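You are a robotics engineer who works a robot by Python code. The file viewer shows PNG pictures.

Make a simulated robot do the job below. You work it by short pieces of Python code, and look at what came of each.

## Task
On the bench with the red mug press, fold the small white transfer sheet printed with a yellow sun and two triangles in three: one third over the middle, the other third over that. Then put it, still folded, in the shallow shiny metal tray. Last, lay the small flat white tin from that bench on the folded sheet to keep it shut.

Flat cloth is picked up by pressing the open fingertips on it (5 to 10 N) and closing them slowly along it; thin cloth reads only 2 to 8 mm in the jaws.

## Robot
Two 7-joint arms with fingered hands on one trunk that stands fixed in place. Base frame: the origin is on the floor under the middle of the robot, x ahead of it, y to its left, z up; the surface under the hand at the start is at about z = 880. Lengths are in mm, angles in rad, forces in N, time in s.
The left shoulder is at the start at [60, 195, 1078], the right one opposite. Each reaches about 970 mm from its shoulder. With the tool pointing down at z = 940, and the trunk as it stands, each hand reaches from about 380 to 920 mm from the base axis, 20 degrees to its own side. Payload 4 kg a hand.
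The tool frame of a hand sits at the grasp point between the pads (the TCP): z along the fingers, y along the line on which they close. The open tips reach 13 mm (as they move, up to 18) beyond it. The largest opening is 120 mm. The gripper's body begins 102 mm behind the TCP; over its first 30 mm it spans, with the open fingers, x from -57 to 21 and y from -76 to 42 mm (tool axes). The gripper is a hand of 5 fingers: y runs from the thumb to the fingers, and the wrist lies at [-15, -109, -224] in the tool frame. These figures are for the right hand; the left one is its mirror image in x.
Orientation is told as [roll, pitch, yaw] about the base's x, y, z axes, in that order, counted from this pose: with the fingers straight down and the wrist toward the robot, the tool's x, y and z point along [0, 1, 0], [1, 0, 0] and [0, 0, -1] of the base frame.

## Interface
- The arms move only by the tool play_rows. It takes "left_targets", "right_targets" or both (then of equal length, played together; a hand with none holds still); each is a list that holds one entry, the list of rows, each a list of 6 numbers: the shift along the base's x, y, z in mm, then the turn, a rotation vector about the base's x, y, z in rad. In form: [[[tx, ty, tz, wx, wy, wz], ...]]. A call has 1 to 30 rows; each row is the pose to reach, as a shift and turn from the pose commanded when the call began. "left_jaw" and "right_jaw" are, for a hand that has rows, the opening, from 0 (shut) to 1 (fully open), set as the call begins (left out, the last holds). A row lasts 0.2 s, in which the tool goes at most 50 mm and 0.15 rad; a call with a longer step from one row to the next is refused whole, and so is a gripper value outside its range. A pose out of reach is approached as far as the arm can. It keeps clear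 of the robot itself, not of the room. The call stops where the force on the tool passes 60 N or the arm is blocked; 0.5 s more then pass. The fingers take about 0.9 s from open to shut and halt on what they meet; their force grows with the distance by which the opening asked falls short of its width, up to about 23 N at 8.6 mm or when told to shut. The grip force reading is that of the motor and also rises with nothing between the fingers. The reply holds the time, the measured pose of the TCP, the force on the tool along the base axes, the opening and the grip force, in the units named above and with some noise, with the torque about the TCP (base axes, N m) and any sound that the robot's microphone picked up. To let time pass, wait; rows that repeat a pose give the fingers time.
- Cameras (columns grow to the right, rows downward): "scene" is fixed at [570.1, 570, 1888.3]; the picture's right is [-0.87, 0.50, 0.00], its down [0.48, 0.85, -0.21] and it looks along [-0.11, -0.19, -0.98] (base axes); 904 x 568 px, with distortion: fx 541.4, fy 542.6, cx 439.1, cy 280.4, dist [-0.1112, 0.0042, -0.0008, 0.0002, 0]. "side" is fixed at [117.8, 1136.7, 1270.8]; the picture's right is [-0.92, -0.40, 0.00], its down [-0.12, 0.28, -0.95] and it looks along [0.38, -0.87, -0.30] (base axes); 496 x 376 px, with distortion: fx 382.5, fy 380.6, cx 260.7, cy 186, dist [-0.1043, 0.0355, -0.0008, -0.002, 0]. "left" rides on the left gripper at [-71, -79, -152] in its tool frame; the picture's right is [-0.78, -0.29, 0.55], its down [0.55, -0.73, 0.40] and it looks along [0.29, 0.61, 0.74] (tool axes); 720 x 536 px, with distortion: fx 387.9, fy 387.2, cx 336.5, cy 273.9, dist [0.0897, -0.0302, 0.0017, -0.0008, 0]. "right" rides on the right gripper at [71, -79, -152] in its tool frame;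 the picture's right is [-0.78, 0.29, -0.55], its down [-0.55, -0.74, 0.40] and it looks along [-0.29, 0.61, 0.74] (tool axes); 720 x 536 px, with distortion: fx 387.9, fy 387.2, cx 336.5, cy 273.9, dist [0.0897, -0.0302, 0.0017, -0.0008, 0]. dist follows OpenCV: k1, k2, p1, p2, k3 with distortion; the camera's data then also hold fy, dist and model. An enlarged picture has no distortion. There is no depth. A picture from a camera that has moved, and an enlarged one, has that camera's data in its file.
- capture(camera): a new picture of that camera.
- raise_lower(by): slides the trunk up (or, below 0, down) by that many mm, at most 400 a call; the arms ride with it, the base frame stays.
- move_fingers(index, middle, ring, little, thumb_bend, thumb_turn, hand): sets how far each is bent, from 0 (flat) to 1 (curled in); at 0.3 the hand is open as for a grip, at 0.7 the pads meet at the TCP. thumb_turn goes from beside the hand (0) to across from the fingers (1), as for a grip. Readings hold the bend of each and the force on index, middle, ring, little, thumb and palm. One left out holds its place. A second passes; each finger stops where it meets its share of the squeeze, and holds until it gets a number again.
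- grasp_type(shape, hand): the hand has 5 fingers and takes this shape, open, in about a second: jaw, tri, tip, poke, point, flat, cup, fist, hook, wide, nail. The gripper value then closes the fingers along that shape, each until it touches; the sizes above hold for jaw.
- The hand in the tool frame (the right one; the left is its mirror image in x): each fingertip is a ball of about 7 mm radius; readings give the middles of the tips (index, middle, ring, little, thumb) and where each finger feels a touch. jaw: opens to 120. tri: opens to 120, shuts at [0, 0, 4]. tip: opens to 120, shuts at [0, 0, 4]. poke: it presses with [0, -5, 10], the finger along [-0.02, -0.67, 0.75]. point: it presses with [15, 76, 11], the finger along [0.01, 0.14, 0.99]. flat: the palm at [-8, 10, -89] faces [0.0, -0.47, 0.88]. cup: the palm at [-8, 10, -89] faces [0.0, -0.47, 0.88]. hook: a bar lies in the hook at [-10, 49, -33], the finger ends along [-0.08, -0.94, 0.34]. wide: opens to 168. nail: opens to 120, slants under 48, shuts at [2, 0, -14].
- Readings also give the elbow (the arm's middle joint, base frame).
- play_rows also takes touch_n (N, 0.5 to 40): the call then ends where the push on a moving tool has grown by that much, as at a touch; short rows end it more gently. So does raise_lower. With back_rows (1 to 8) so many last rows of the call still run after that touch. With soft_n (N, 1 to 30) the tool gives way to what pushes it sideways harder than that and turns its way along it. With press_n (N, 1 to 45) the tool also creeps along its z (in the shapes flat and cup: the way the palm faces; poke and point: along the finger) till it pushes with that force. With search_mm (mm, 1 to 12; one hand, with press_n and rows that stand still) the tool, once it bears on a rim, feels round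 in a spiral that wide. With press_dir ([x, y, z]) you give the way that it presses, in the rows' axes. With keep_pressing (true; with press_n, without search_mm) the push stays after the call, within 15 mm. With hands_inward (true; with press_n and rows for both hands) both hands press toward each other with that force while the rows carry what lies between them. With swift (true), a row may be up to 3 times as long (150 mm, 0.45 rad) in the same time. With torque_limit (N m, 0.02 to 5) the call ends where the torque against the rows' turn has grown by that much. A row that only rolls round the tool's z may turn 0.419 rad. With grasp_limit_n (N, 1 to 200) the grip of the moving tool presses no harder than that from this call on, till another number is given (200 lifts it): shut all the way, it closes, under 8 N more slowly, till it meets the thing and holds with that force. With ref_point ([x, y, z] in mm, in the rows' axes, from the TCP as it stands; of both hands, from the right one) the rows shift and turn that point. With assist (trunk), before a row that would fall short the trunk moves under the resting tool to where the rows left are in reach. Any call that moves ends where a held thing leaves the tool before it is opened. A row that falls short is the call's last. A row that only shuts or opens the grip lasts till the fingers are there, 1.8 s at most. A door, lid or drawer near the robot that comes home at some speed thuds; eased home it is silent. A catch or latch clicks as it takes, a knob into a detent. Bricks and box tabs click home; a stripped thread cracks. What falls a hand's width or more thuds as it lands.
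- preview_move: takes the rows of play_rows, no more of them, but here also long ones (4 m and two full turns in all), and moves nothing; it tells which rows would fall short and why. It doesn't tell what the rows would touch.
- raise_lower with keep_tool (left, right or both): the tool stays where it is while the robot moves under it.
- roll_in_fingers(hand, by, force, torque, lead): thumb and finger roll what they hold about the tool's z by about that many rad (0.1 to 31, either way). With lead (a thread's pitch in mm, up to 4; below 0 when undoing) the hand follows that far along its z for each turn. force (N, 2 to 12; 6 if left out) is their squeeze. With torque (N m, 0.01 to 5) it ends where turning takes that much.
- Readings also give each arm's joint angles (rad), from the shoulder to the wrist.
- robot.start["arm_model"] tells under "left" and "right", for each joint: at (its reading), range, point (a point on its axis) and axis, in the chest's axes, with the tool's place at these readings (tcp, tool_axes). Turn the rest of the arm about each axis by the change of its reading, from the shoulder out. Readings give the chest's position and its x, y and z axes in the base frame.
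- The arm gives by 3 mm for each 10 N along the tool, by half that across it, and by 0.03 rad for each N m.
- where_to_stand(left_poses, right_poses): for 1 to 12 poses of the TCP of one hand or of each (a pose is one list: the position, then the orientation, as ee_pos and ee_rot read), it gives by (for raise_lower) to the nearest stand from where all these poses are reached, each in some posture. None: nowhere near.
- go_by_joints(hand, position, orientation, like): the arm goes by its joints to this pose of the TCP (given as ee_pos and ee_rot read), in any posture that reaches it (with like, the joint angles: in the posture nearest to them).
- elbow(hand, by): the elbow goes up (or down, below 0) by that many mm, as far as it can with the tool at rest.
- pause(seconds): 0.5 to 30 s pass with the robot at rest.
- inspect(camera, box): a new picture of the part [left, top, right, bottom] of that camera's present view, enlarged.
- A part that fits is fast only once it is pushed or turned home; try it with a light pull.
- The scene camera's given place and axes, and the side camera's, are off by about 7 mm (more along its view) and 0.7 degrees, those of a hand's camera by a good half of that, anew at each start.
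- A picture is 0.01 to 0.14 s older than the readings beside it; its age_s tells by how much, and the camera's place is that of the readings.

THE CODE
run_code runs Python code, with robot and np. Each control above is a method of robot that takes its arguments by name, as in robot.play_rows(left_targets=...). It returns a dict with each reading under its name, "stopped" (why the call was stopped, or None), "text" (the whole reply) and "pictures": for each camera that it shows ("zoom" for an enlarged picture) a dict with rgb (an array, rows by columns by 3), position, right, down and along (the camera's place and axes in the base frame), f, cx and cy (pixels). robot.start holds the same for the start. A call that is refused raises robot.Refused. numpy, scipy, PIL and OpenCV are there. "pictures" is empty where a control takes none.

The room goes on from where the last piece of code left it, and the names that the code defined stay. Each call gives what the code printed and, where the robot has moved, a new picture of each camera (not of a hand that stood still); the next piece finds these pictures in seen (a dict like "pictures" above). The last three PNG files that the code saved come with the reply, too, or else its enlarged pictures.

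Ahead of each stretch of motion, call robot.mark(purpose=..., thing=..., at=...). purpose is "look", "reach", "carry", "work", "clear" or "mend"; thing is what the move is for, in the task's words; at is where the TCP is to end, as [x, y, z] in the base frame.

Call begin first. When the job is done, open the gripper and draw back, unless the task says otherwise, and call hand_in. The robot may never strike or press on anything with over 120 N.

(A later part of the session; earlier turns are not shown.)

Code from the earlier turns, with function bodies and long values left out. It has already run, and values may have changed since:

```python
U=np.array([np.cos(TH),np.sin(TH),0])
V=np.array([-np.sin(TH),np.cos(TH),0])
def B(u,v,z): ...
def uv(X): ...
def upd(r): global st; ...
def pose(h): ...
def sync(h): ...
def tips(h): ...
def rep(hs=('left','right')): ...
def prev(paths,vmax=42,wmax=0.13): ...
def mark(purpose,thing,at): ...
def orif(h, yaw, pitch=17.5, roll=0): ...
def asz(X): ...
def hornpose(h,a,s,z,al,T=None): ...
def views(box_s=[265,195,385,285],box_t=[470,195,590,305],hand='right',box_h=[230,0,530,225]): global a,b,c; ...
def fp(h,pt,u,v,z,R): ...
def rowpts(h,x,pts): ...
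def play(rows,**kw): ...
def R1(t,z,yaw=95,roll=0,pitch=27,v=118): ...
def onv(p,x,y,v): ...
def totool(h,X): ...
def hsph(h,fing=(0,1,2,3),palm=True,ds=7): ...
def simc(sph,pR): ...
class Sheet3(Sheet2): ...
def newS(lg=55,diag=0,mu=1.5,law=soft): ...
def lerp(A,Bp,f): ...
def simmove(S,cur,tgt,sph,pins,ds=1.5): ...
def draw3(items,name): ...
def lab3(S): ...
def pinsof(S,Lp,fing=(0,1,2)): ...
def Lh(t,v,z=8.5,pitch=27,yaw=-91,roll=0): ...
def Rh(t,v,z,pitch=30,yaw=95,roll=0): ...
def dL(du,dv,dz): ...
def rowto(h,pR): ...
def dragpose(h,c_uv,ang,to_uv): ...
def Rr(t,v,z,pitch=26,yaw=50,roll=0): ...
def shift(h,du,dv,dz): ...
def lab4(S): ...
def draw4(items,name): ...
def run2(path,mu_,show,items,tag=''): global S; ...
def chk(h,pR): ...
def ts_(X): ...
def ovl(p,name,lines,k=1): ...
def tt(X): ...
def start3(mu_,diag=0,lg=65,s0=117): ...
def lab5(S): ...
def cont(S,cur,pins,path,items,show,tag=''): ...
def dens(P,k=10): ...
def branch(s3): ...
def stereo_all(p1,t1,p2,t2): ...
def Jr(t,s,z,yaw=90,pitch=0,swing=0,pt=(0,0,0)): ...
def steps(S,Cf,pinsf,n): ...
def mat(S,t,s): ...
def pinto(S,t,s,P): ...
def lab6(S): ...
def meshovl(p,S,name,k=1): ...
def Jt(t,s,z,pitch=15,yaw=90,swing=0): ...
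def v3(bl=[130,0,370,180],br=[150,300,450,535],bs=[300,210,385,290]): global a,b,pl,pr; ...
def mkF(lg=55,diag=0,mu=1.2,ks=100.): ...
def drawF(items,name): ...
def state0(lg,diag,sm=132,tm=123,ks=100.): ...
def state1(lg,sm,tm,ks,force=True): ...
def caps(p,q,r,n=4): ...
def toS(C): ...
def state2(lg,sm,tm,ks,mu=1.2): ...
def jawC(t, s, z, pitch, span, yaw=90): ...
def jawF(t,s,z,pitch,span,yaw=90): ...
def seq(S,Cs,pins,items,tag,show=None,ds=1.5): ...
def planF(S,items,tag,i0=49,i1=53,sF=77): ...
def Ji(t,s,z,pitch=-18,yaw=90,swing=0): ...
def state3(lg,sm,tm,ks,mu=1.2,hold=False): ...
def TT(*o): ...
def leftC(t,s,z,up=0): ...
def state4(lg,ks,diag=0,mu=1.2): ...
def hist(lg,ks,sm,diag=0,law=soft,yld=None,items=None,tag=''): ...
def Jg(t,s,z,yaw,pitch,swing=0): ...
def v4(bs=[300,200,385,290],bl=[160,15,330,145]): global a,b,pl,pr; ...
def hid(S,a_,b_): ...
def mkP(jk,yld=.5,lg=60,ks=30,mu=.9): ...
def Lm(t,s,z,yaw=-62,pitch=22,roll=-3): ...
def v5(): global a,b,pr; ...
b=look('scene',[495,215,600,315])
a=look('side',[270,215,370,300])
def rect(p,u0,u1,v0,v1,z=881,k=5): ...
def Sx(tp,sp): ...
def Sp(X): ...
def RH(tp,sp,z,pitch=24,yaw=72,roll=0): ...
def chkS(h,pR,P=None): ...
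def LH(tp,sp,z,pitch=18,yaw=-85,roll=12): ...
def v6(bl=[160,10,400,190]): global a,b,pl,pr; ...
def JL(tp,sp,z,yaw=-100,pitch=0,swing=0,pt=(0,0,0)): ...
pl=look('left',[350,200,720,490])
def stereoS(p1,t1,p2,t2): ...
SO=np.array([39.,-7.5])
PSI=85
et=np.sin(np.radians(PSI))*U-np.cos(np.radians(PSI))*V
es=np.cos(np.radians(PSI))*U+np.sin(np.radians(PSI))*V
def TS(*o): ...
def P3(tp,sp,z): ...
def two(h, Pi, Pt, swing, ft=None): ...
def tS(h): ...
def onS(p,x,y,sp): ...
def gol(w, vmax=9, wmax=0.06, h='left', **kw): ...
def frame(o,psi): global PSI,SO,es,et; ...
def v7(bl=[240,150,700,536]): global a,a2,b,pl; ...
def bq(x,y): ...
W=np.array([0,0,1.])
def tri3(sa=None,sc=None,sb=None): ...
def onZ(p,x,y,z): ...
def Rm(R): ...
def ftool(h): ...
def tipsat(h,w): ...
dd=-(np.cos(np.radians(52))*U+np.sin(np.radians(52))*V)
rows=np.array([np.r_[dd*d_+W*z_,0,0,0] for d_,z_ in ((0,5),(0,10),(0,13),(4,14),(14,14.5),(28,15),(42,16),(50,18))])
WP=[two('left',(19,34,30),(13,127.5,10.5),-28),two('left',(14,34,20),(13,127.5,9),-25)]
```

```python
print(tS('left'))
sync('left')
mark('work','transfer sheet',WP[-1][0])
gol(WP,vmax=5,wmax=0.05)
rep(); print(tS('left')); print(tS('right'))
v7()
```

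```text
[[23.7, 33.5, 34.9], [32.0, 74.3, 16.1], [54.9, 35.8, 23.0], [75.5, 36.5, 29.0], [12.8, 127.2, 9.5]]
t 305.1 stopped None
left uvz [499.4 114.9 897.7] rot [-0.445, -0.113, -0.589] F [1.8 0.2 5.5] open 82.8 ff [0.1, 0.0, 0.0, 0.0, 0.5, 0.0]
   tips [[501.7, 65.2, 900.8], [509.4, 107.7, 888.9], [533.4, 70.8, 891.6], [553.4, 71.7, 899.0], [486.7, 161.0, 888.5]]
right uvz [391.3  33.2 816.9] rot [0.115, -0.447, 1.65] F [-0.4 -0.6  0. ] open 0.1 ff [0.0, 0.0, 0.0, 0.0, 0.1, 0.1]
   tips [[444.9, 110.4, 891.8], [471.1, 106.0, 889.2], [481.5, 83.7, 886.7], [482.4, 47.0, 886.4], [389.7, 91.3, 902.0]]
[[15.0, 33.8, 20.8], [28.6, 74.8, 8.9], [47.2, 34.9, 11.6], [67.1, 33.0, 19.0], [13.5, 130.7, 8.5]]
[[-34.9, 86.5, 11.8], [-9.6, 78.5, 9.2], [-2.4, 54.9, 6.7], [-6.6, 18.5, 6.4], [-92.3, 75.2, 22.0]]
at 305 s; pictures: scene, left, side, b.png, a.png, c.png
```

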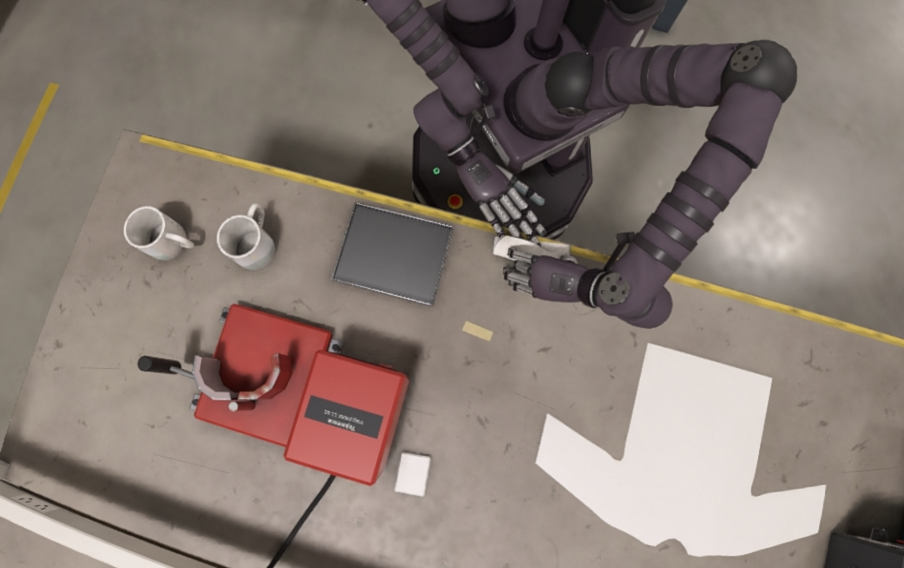

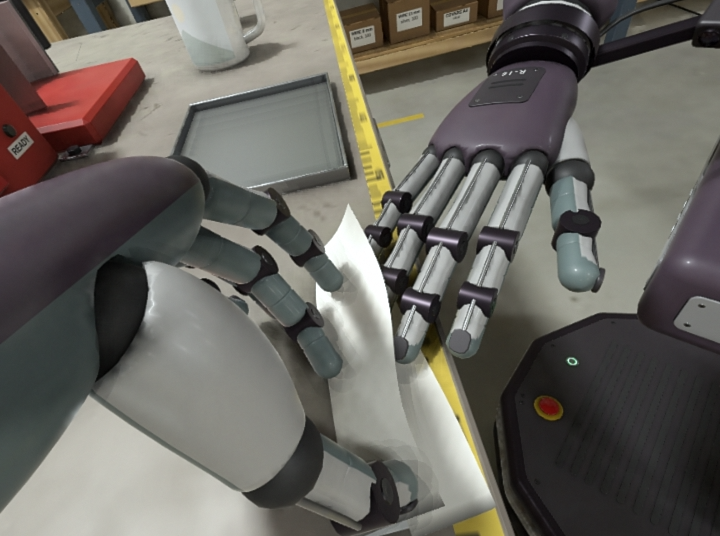

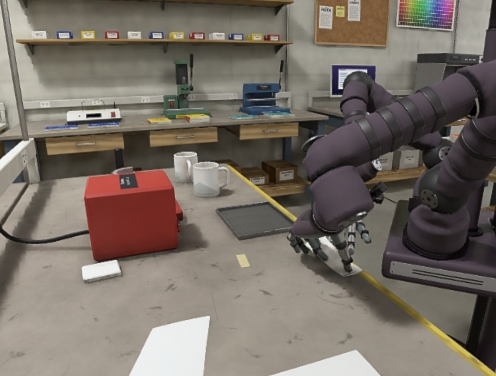

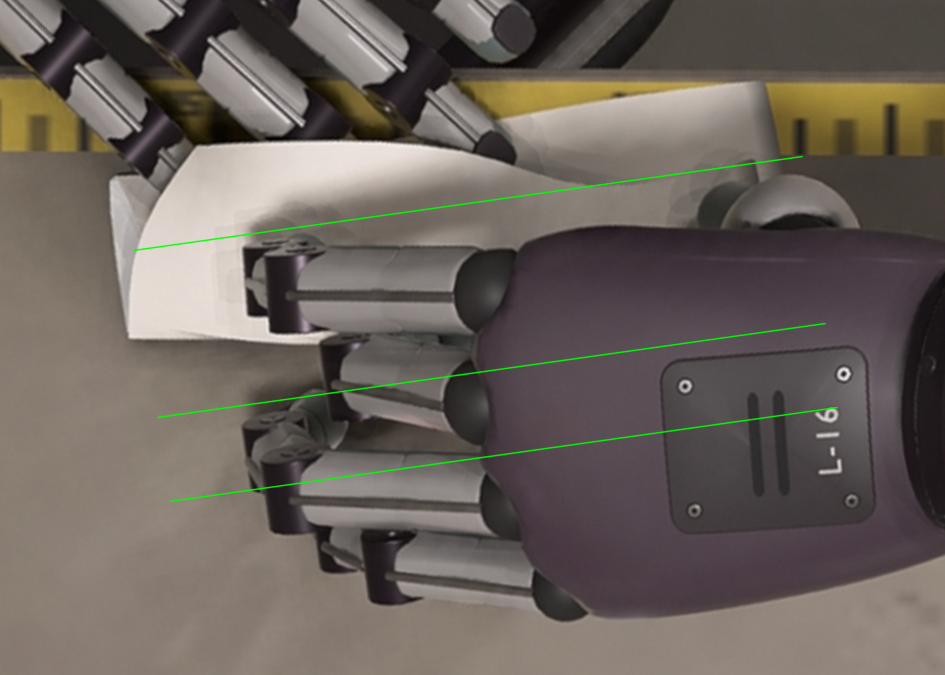

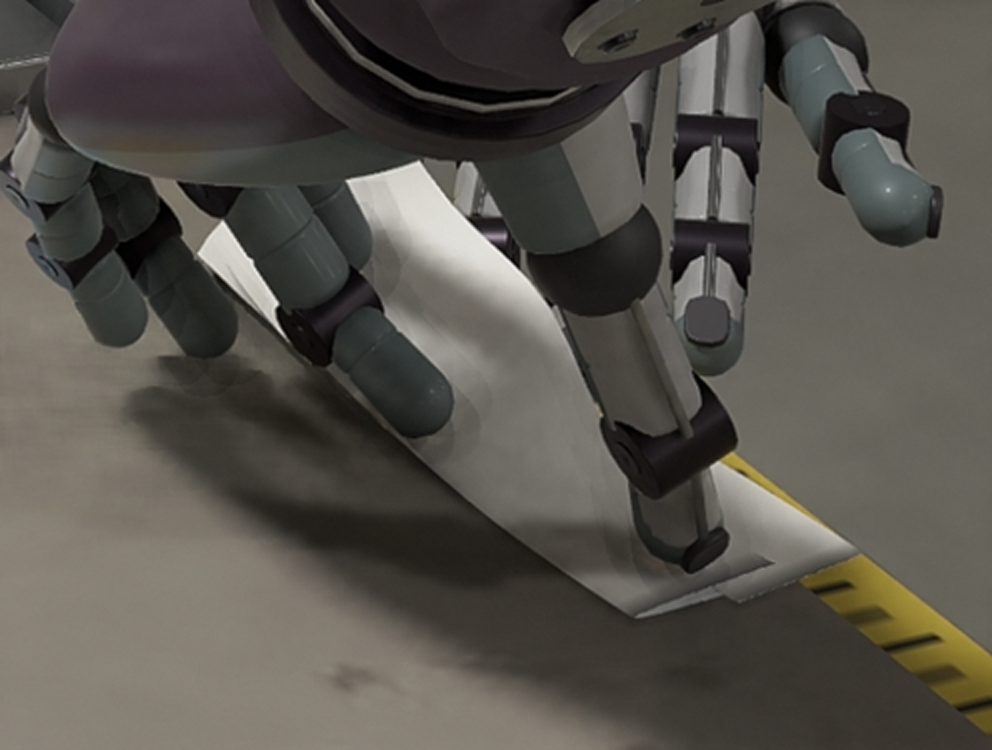

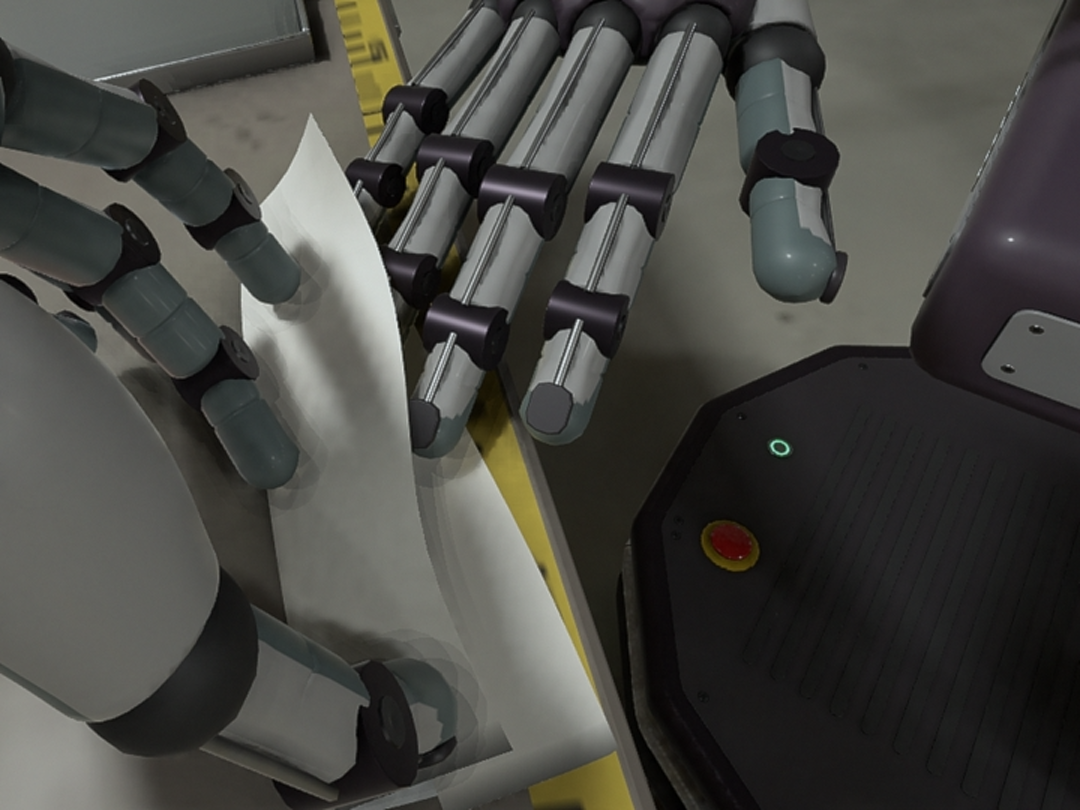

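```python
print(et,es)
ET=P3(1,0,0)-P3(0,0,0); ES=P3(0,1,0)-P3(0,0,0)
dd=-0.45*ET-0.89*ES
rows=np.array([np.r_[dd*d_+W*z_,0,0,0] for d_,z_ in ((0,3),(5,4),(14,4),(26,4),(40,4),(54,5),(66,7))])
mark('clear','transfer sheet',pose('right')[0]+rows[-1,:3])
r=play({'right':rows})
rep(); print(tS('left')); print(tS('right'))
v7()
```

```text
[0.6 0.8 0. ] [-0.8  0.6  0. ]
t 307.0 stopped None
left uvz [498.2 114.5 898.7] rot [-0.442, -0.102, -0.593] F [ 0.9 -0.9  3.3] open 82.8 ff [0.0, 0.0, 0.0, 0.0, 2.9, 0.0]
   tips [[500.2, 64.8, 901.3], [507.3, 107.9, 890.0], [531.9, 70.3, 892.2], [552.0, 71.1, 899.6], [485.6, 160.7, 890.0]]
right uvz [370.9 -30.3 823.9] rot [0.118, -0.444, 1.649] F [ 0.1 -0.7  0.1] open 0.1 ff [0.0, 0.1, 0.0, 0.0, 0.0, 0.0]
   tips [[424.7, 46.9, 898.6], [450.9, 42.5, 895.9], [462.2, 21.3, 893.7], [462.2, -16.5, 893.0], [369.6, 27.8, 908.9]]
[[13.5, 33.6, 21.3], [26.5, 75.3, 10.0], [45.6, 34.6, 12.2], [65.6, 32.6, 19.6], [12.4, 130.6, 10.0]]
[[-63.8, 26.4, 18.6], [-38.5, 18.4, 15.9], [-30.2, -4.2, 13.7], [-35.5, -41.6, 13.0], [-121.0, 15.1, 28.9]]
at 307 s; pictures: scene, right, side, b.png, a.png, c.png
```

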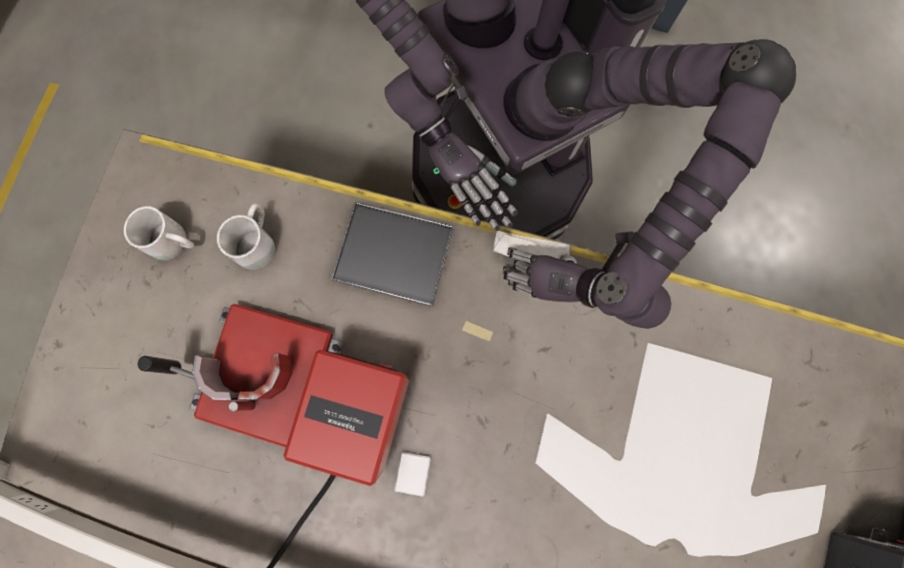

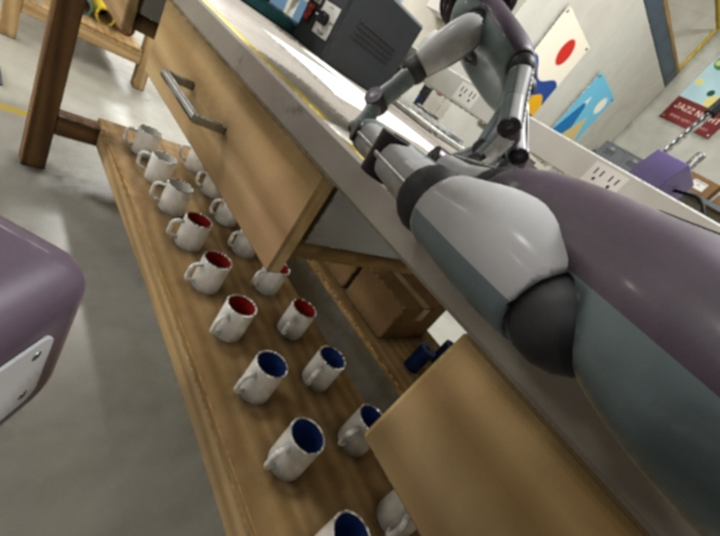

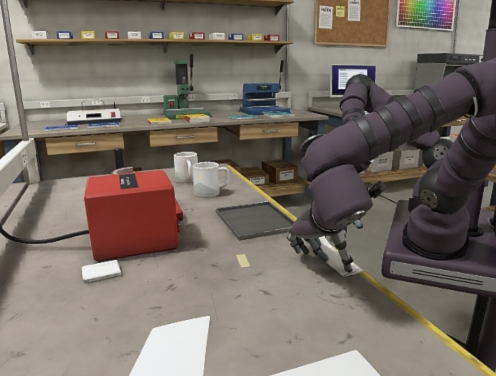

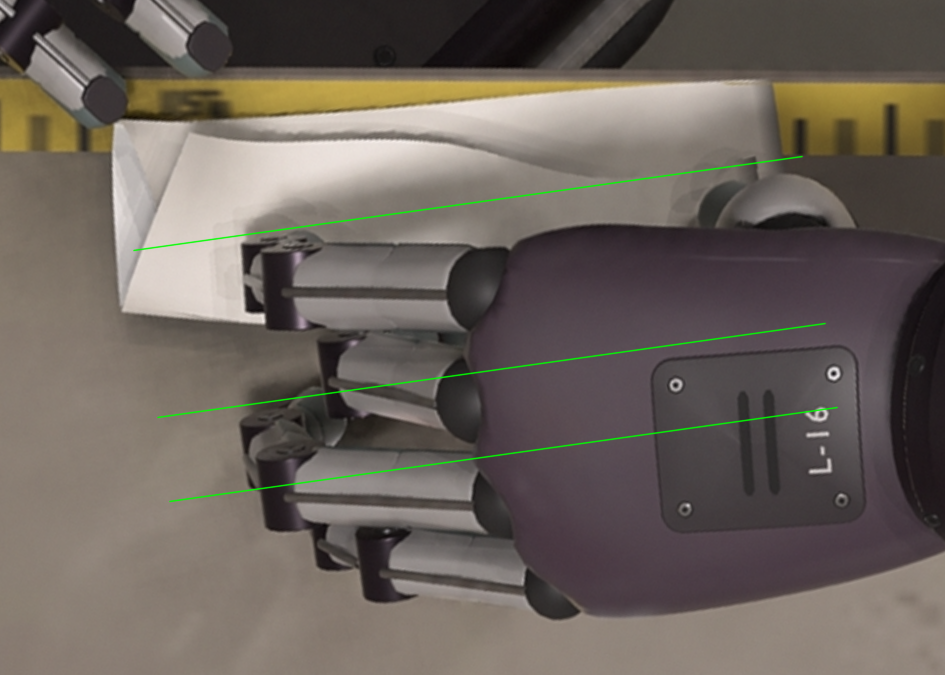

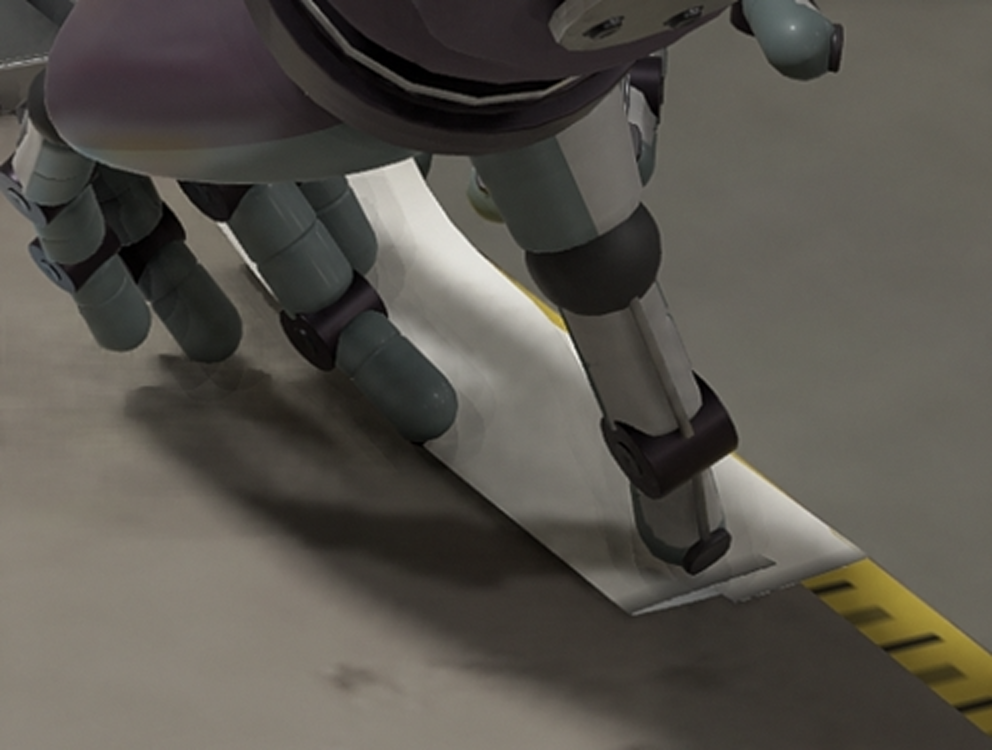

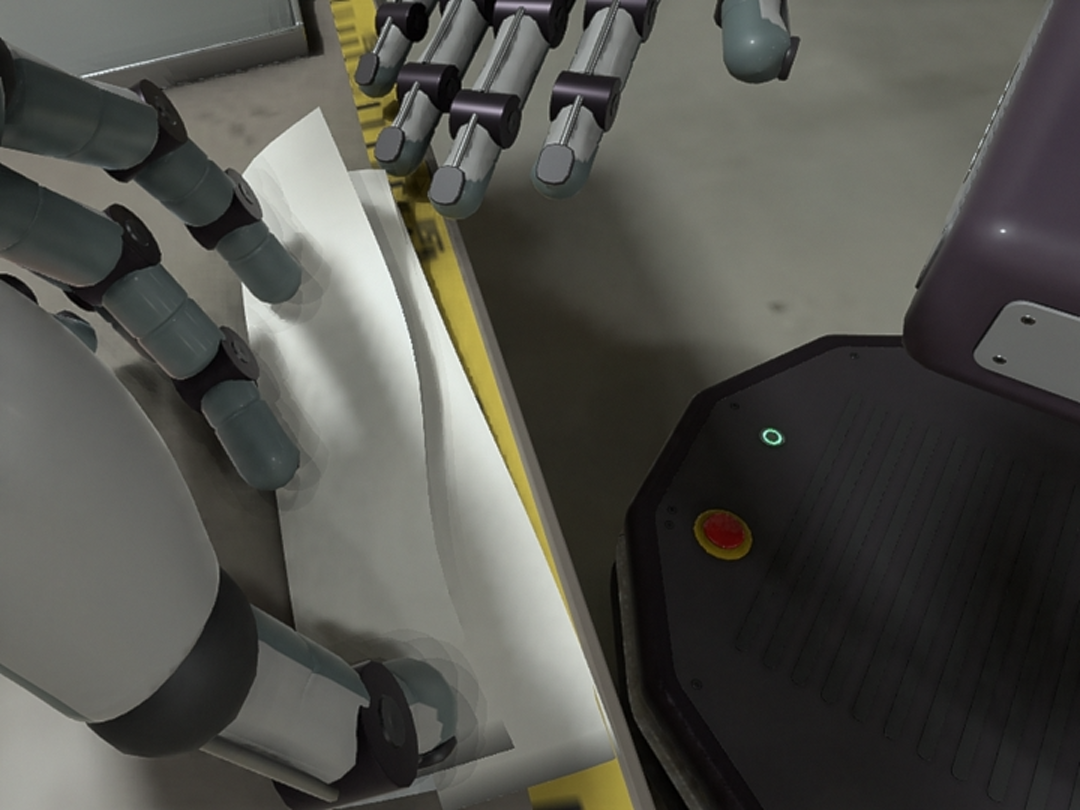

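```python
WP=[two('left',(7,34,15),(11,130.6,8.5),-15),two('left',(1,34,7),(9,130.6,8.5),-3)]
for w_ in WP: print(tipsat('left',w_).tolist())
mark('work','transfer sheet',WP[-1][0])
gol(WP,vmax=5,wmax=0.06)
r=play({'left':np.zeros((6,6))},press_n=10,press_dir=[0,0,-1],keep_pressing=True)
rep(['left']); print(tS('left'))
v7()
```

```text
[[7.0, 34.0, 15.0], [23.1, 75.6, 8.2], [40.3, 34.2, 11.8], [58.5, 31.0, 22.5], [11.1, 131.4, 8.4]]
[[1.0, 34.0, 7.0], [19.3, 75.2, 6.8], [34.2, 32.9, 10.8], [49.7, 28.3, 24.8], [9.0, 131.4, 8.5]]
t 310.6 stopped None
left uvz [489.  112.4 893.4] rot [-0.057, -0.009, -0.685] F [1.  1.1 8.8] open 83.4 ff [0.1, 0.0, 0.1, 0.1, 0.0, 0.0]
   tips [[487.4, 63.1, 890.4], [500.4, 106.2, 887.5], [521.1, 66.5, 892.4], [537.1, 64.4, 906.4], [483.8, 161.7, 889.7]]
[[0.6, 33.7, 10.4], [19.4, 74.6, 7.5], [34.4, 32.4, 12.4], [50.0, 28.1, 26.4], [10.7, 131.8, 9.7]]
at 311 s; pictures: scene, left, side, b.png, a.png, c.png
```

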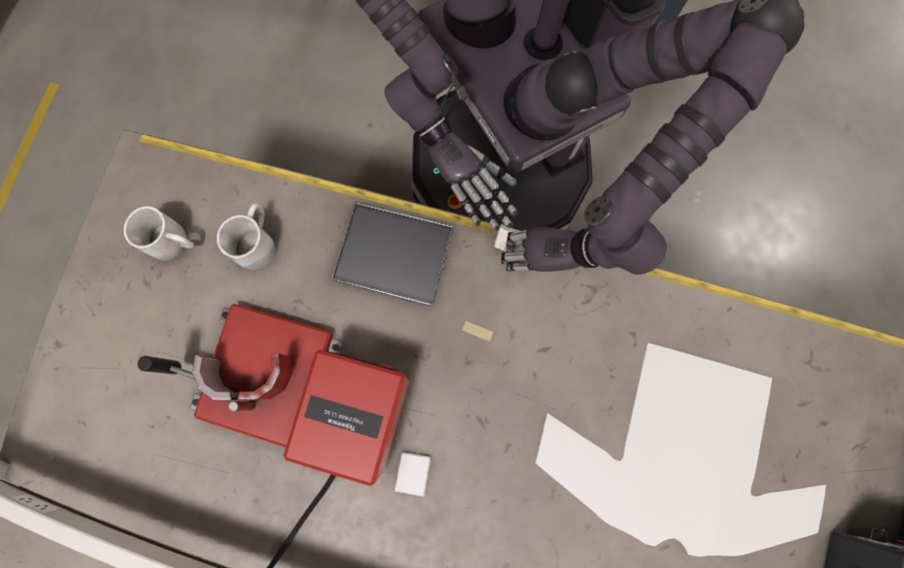

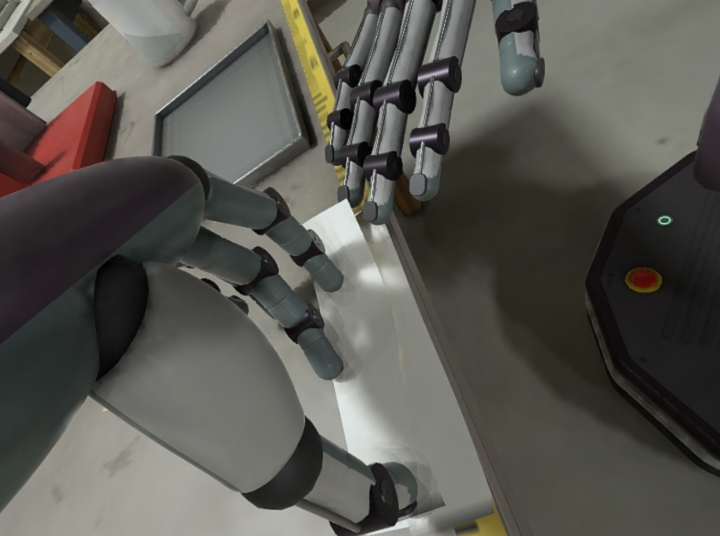

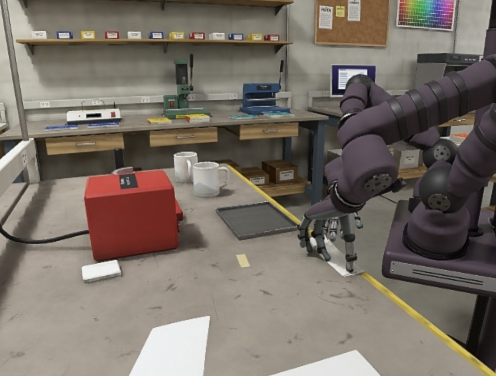

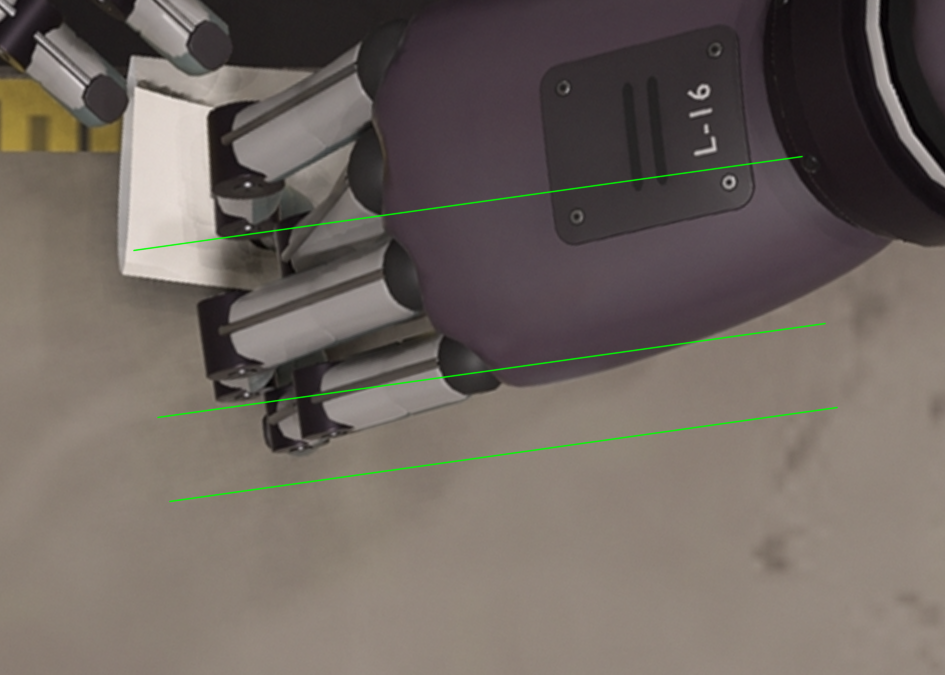

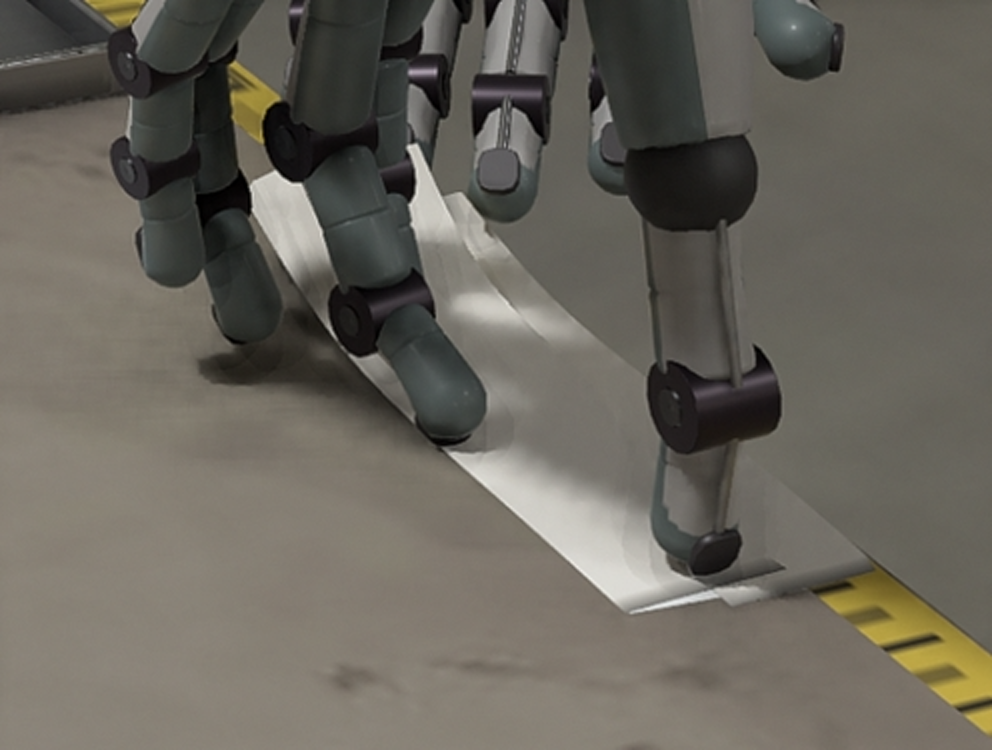

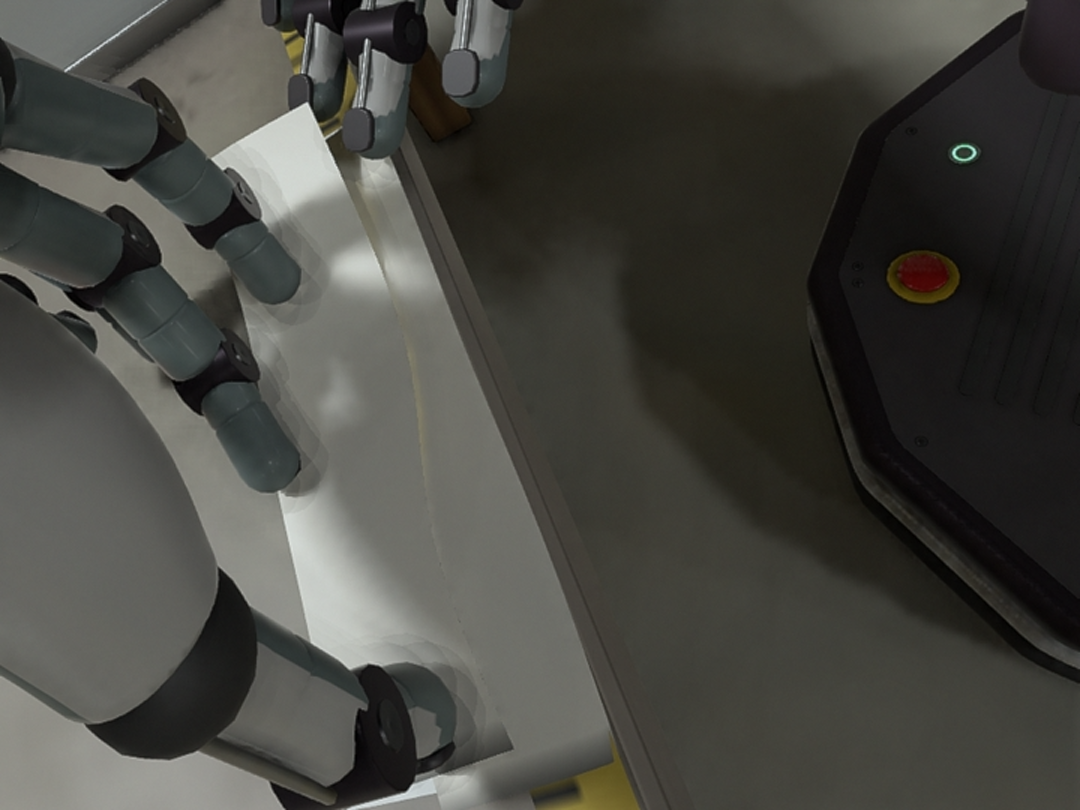

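```python
def onZc(x,y,z=2): return onZ(pl,x/1.5,y/1.5,z)
print('V',[onZc(*q_).tolist() for q_ in ((388,157),(430,255),(500,430),(560,590),(612,735),(612,762))])
print('crease',[onZc(*q_).tolist() for q_ in ((213,158),(235,280),(280,500),(310,640))])
print('edge2',[onZc(*q_).tolist() for q_ in ((307,103),(345,190),(385,280),(412,360),(425,480),(445,570),(470,660),(512,748))])
print('flap2 R corner',tri3((415,145),(307,103),(137,95)))
print('crease R',tri3((250,184),(213,158),(124,275)))
print('V R',tri3((460,193),(388,157),(131,57)))
print('V L',tri3((877,570),(612,762)),'flap2 L',tri3((786,566),(512,748)),'flap1 L',tri3((724,602),(441,808)))
print('crease L',onZ(a,630/2,613/2,2))
print([onZ(a,x/2,y/2,2).tolist() for x,y in ((320,315),(400,410),(450,455),(540,535))])
print([ts_(uv(P3(tp_,sp_,0))) for tp_,sp_ in ((-40,0),(-18,144))])
```

```text
V [[-36.7, 14.0, 2.0], [-32.8, 47.6, 2.0], [-26.5, 94.0, 2.0], [-21.4, 126.1, 2.0], [-17.4, 149.5, 2.0], [-15.2, 152.9, 2.0]]
crease [[8.4, -27.2, 2.0], [16.0, 18.7, 2.0], [25.3, 81.5, 2.0], [29.4, 111.9, 2.0]]
edge2 [[-25.1, -22.0, 2.0], [-22.5, 14.8, 2.0], [-20.4, 46.4, 2.0], [-17.1, 69.1, 2.0], [-7.6, 95.0, 2.0], [-3.2, 113.0, 2.0], [-0.2, 129.4, 2.0], [-0.6, 144.8, 2.0]]
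flap2 R corner ([-28.0, 4.1, 22.6], [2.0, 1.9, 1.2])
crease R ([5.9, -5.5, 17.1], [1.1, 4.4, 4.2])
V R ([-39.4, 8.3, 4.9], [4.1, 6.7, 3.7])
V L ([-15.7, 153.3, 2.6], [0.6, 0.6]) flap2 L ([-1.4, 145.6, 3.6], [0.6, 0.6]) flap1 L ([15.4, 148.6, 2.7], [0.3, 0.3])
crease L [ 31.2 142.8   2. ]
[[10.4, 26.6, 2.0], [20.8, 65.4, 2.0], [23.4, 83.7, 2.0], [27.7, 114.5, 2.0]]
[array([ 25.9, -35.9,   0. ]), array([ 27.7, 109.7,   0. ])]
at 311 s; pictures: none, as the robot has not moved
```

```python
o_=np.array(Sx(-40,3))[:2]; print(o_)
frame(tuple(o_),88.7)
print(SO,PSI)
print(tS('left')); print(tS('right'))
print('crease R',tri3((250,184),(213,158),(124,275)),'flap2 R',tri3((415,145),(307,103),(137,95)))
print('V L',tri3((877,570),(612,762)),'flap2 L',tri3((786,566),(512,748)),'flap1 L',tri3((724,602),(441,808)),'crease L',onZ(a,630/2,613/2,2))
def place(h,R,i,P):
    """pose with orientation R that has fingertip i at packet point P"""
    p,Rc_=pose(h); T=np.array([B(*x) for x in tips(h)]); L_=(T-p)@Rm(Rc_)
    return (P3(*P)-Rm(R)@L_[i],R)
for yw_,pi_,ro__ in ((60,26,0),(60,26,-6),(60,26,6),(60,30,-6),(60,30,6)):
    w_=place('right',orif('right',yw_,pi_,ro__),1,(39,12,7)); print(yw_,pi_,ro__,tipsat('right',w_).tolist())
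```

```text
[ 25.5 -32.9]
[ 25.5 -32.9] 88.7
[[35.1, 36.9, 10.4], [47.1, 80.2, 7.5], [68.7, 41.0, 12.4], [84.7, 39.3, 26.4], [29.2, 135.3, 9.7]]
[[-27.5, 19.3, 18.7], [-1.2, 15.5, 15.9], [10.6, -5.5, 13.8], [11.6, -43.2, 13.1], [-82.1, -1.1, 29.1]]
crease R ([46.6, -1.0, 17.1], [1.1, 4.4, 4.2]) flap2 R ([11.6, 3.0, 22.6], [2.0, 1.9, 1.2])
V L ([-0.4, 152.3, 2.6], [0.6, 0.6]) flap2 L ([15.1, 146.9, 3.6], [0.6, 0.6]) flap1 L ([31.1, 152.6, 2.7], [0.3, 0.3]) crease L [ 47.7 149.5   2. ]
60 26 0 [[12.3, 12.3, 7.1], [39.0, 12.0, 7.0], [53.5, -7.3, 7.1], [59.3, -44.6, 8.7], [-40.0, -14.7, 13.7]]
60 26 -6 [[12.4, 12.2, 9.6], [39.0, 12.0, 7.0], [53.4, -7.2, 4.8], [59.2, -44.5, 4.0], [-39.2, -15.1, 19.6]]
60 26 6 [[12.4, 12.3, 4.7], [39.0, 12.0, 7.0], [53.4, -7.2, 9.4], [58.9, -44.4, 13.4], [-40.4, -14.5, 7.7]]
60 30 -6 [[12.3, 12.3, 8.7], [39.0, 12.0, 7.0], [53.4, -7.2, 4.2], [59.0, -44.4, 1.2], [-39.7, -15.3, 15.3]]
60 30 6 [[12.5, 12.2, 3.8], [39.0, 12.0, 7.0], [53.5, -7.2, 8.7], [59.2, -44.5, 10.6], [-40.1, -15.0, 3.5]]
at 311 s; pictures: none, as the robot has not moved
```

```python
Rq=orif('right',60,26,2)
WP=[place('right',orif('right',55,26,1),1,(8,4,34)),place('right',Rq,1,(34,6,36)),place('right',Rq,1,(39,8,26)),place('right',Rq,1,(39,10,10))]
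for w_ in WP: print(tipsat('right',w_).tolist())
sync('right')
prev({'right':WP},vmax=14,wmax=0.08)
mark('work','transfer sheet',WP[-1][0])
gol(WP,vmax=12,wmax=0.08,h='right')
r=play({'right':np.zeros((5,6))},press_n=9,press_dir=[0,0,-1],keep_pressing=True)
rep(); print(tS('left')); print(tS('right'))
v7()
```

```text
[[-18.6, 6.6, 33.7], [8.0, 4.0, 34.0], [20.8, -16.5, 34.5], [23.3, -54.1, 36.5], [-73.2, -15.6, 39.7]]
[[7.3, 6.3, 35.3], [34.0, 6.0, 36.0], [48.5, -13.3, 36.9], [54.3, -50.5, 39.3], [-45.2, -20.6, 40.7]]
[[12.3, 8.3, 25.3], [39.0, 8.0, 26.0], [53.5, -11.3, 26.9], [59.2, -48.5, 29.3], [-40.2, -18.6, 30.7]]
[[12.3, 10.3, 9.3], [39.0, 10.0, 10.0], [53.5, -9.3, 10.9], [59.3, -46.5, 13.3], [-40.1, -16.6, 14.7]]
9 every row is in reach
right fingertips at the last pose, as now bent (base frame): [[302.0, 356.0, 890.0], [321.0, 374.0, 890.0], [345.0, 370.0, 891.0], [375.0, 347.0, 894.0], [282.0, 300.0, 895.0]]
t 315.0 stopped None
left uvz [490.4 111.2 893.1] rot [-0.054, 0.003, -0.683] F [ 1.9 -0.8 10.4] open 83.4 ff [0.1, 0.1, 0.1, 0.1, 0.0, 0.1]
   tips [[488.6, 62.8, 888.1], [501.9, 106.2, 888.4], [522.5, 65.4, 891.6], [538.5, 63.2, 905.6], [485.0, 160.5, 890.0]]
right uvz [430.6 -49.4 808.2] rot [-0.04, -0.475, 1.848] F [-0.4 -0.4  6.8] open 0.1 ff [0.0, 0.1, 0.0, 0.0, 0.0, 0.0]
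   tips [[464.9, 39.1, 887.1], [491.2, 38.1, 887.1], [504.4, 17.0, 885.8], [509.2, -20.4, 887.6], [410.6, 12.0, 888.5]]
[[36.3, 36.6, 8.1], [48.6, 80.3, 8.4], [70.1, 39.9, 11.6], [86.1, 38.1, 25.6], [30.5, 134.2, 10.0]]
[[13.1, 12.3, 7.1], [39.4, 11.9, 7.1], [53.1, -8.8, 5.8], [58.8, -46.1, 7.6], [-40.6, -16.0, 8.5]]
at 315 s; pictures: scene, right, side, b.png, a.png, c.png
```

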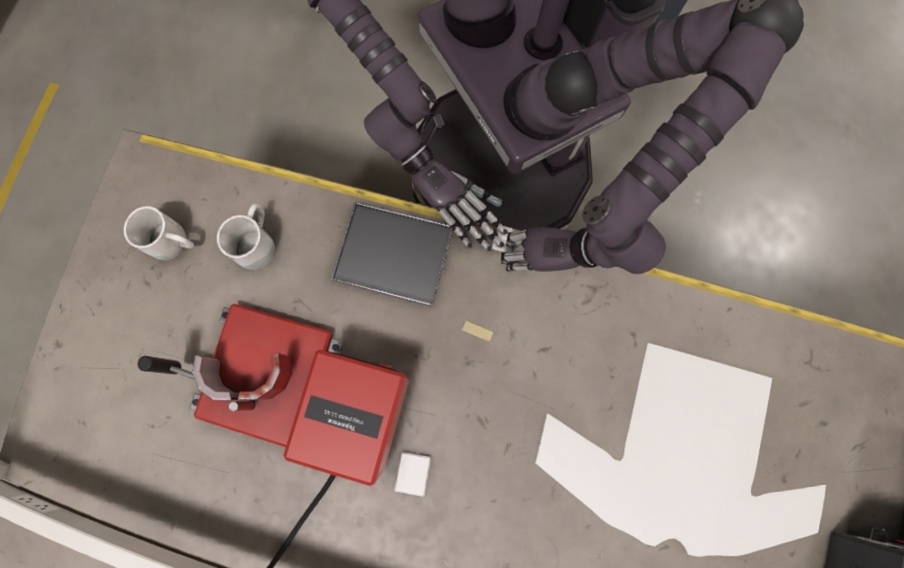

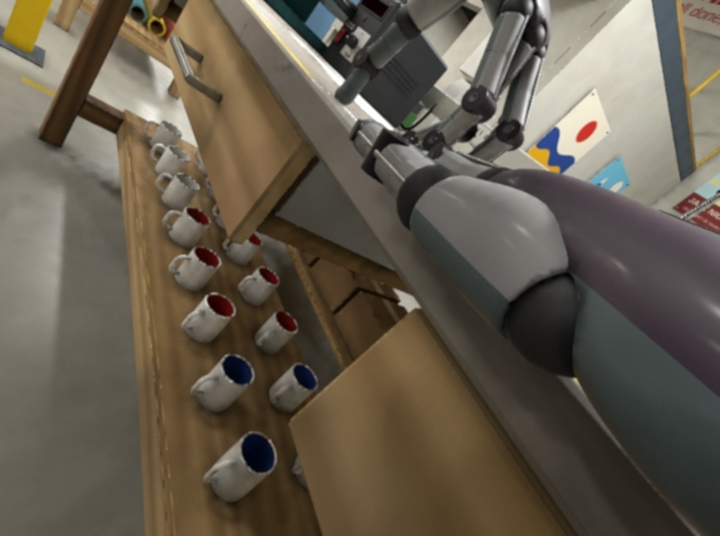

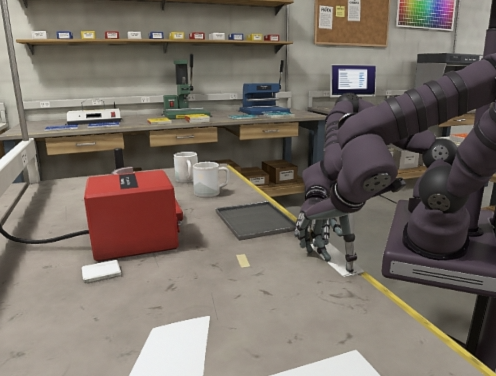

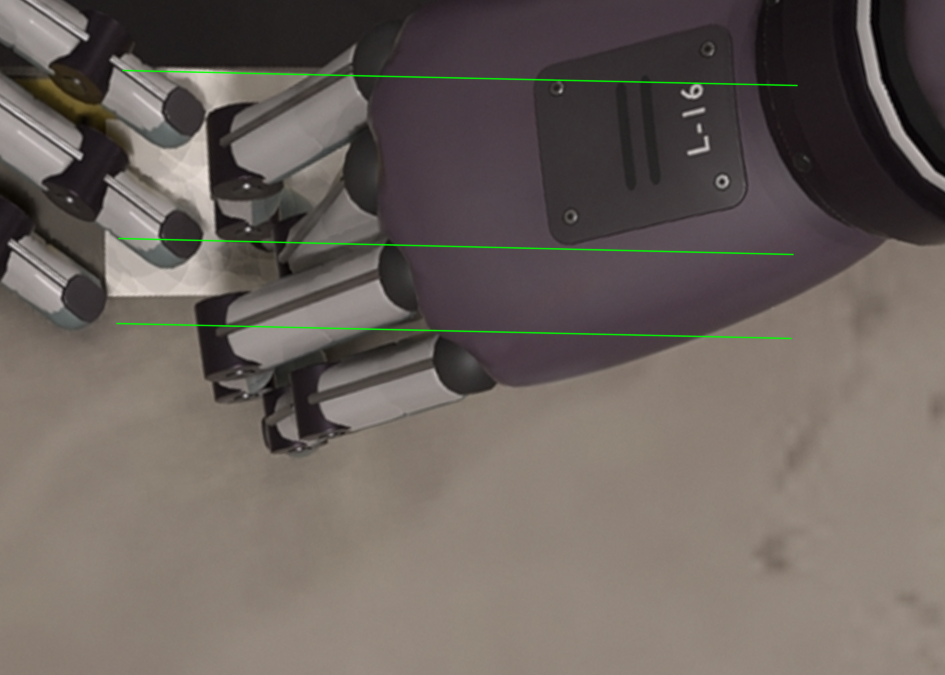

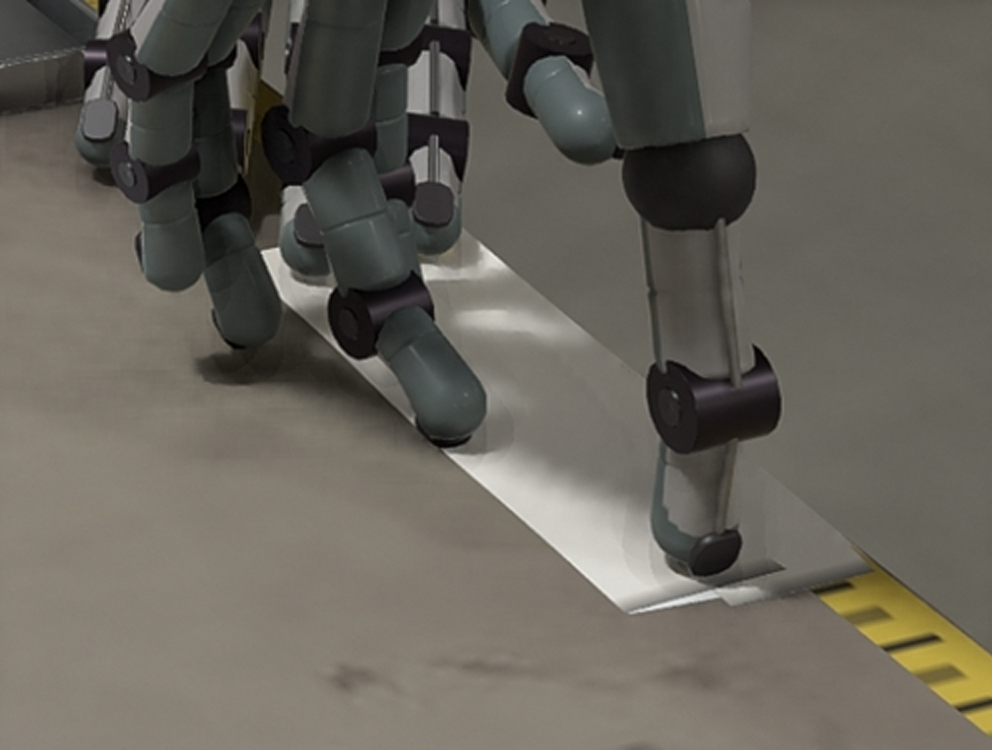

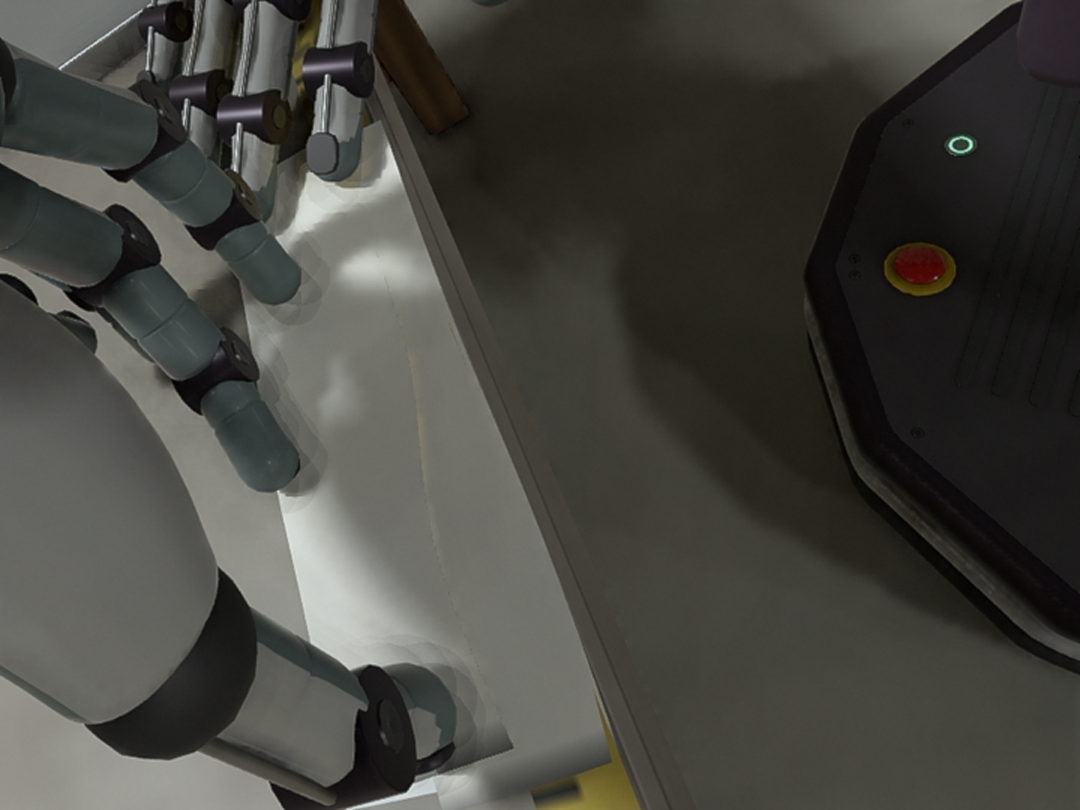

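```python
mark('work','transfer sheet',pose('left')[0])
r=robot.pause(seconds=6); upd(r); rep()
mark('reach','transfer sheet',pose('left')[0]+W*12)
r=play({'left':np.array([[0,0,6,0,0,0],[0,0,12,0,0,0],[0,0,17,0,0,0]],float)})
rep(); print(tS('left')); print(tS('right'))
v7()
```

```text
t 321.0 stopped None
left uvz [490.2 111.1 893.1] rot [-0.054, 0.001, -0.683] F [ 0.8 -1.2  8.8] open 83.5 ff [0.0, 0.0, 0.1, 0.1, 0.0, 0.1]
   tips [[488.5, 62.7, 888.2], [501.8, 106.0, 888.4], [522.4, 65.2, 891.7], [538.3, 63.0, 905.7], [484.9, 160.4, 889.9]]
right uvz [430.9 -49.2 810.2] rot [-0.04, -0.486, 1.848] F [0.1 2.4 8.8] open 114.1 ff [0.0, 0.1, 0.0, 0.0, 0.0, 0.1]
   tips [[463.7, 37.1, 887.2], [490.0, 36.9, 887.5], [504.3, 16.4, 888.9], [509.1, -21.0, 890.3], [410.4, 11.4, 891.0]]
STOP: stopped in row 3 (left hand): the held thing left the tool; the commanded pose is now the measured one
t 322.3 stopped stopped in row 3 (left hand): the held thing left the tool; the commanded pose is now the measured one
left uvz [489.7 112.5 905. ] rot [-0.058, 0.003, -0.686] F [-0.1 -0.8  1.1] open 83.8 ff [0.0, 0.0, 0.0, 0.1, 0.1, 0.0]
   tips [[488.7, 63.5, 900.6], [500.4, 106.9, 898.9], [521.6, 66.6, 903.4], [537.7, 64.3, 917.4], [484.5, 161.8, 901.9]]
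right uvz [431.  -49.  810.2] rot [-0.04, -0.483, 1.846] F [-0.1 -0.5  7.8] open 0.0 ff [0.0, 0.1, 0.0, 0.1, 0.0, 0.1]
   tips [[464.1, 37.4, 886.9], [490.4, 37.2, 887.2], [504.6, 16.7, 888.6], [509.3, -20.8, 890.1], [410.7, 11.8, 890.8]]
[[36.4, 37.3, 20.6], [47.1, 80.9, 18.9], [69.2, 41.1, 23.4], [85.3, 39.2, 37.4], [29.9, 135.5, 21.9]]
[[12.4, 10.6, 6.9], [38.7, 11.0, 7.2], [53.3, -9.1, 8.6], [58.9, -46.5, 10.1], [-40.5, -16.2, 10.8]]
at 322 s; pictures: scene, left, side, b.png, a.png, c.png
```

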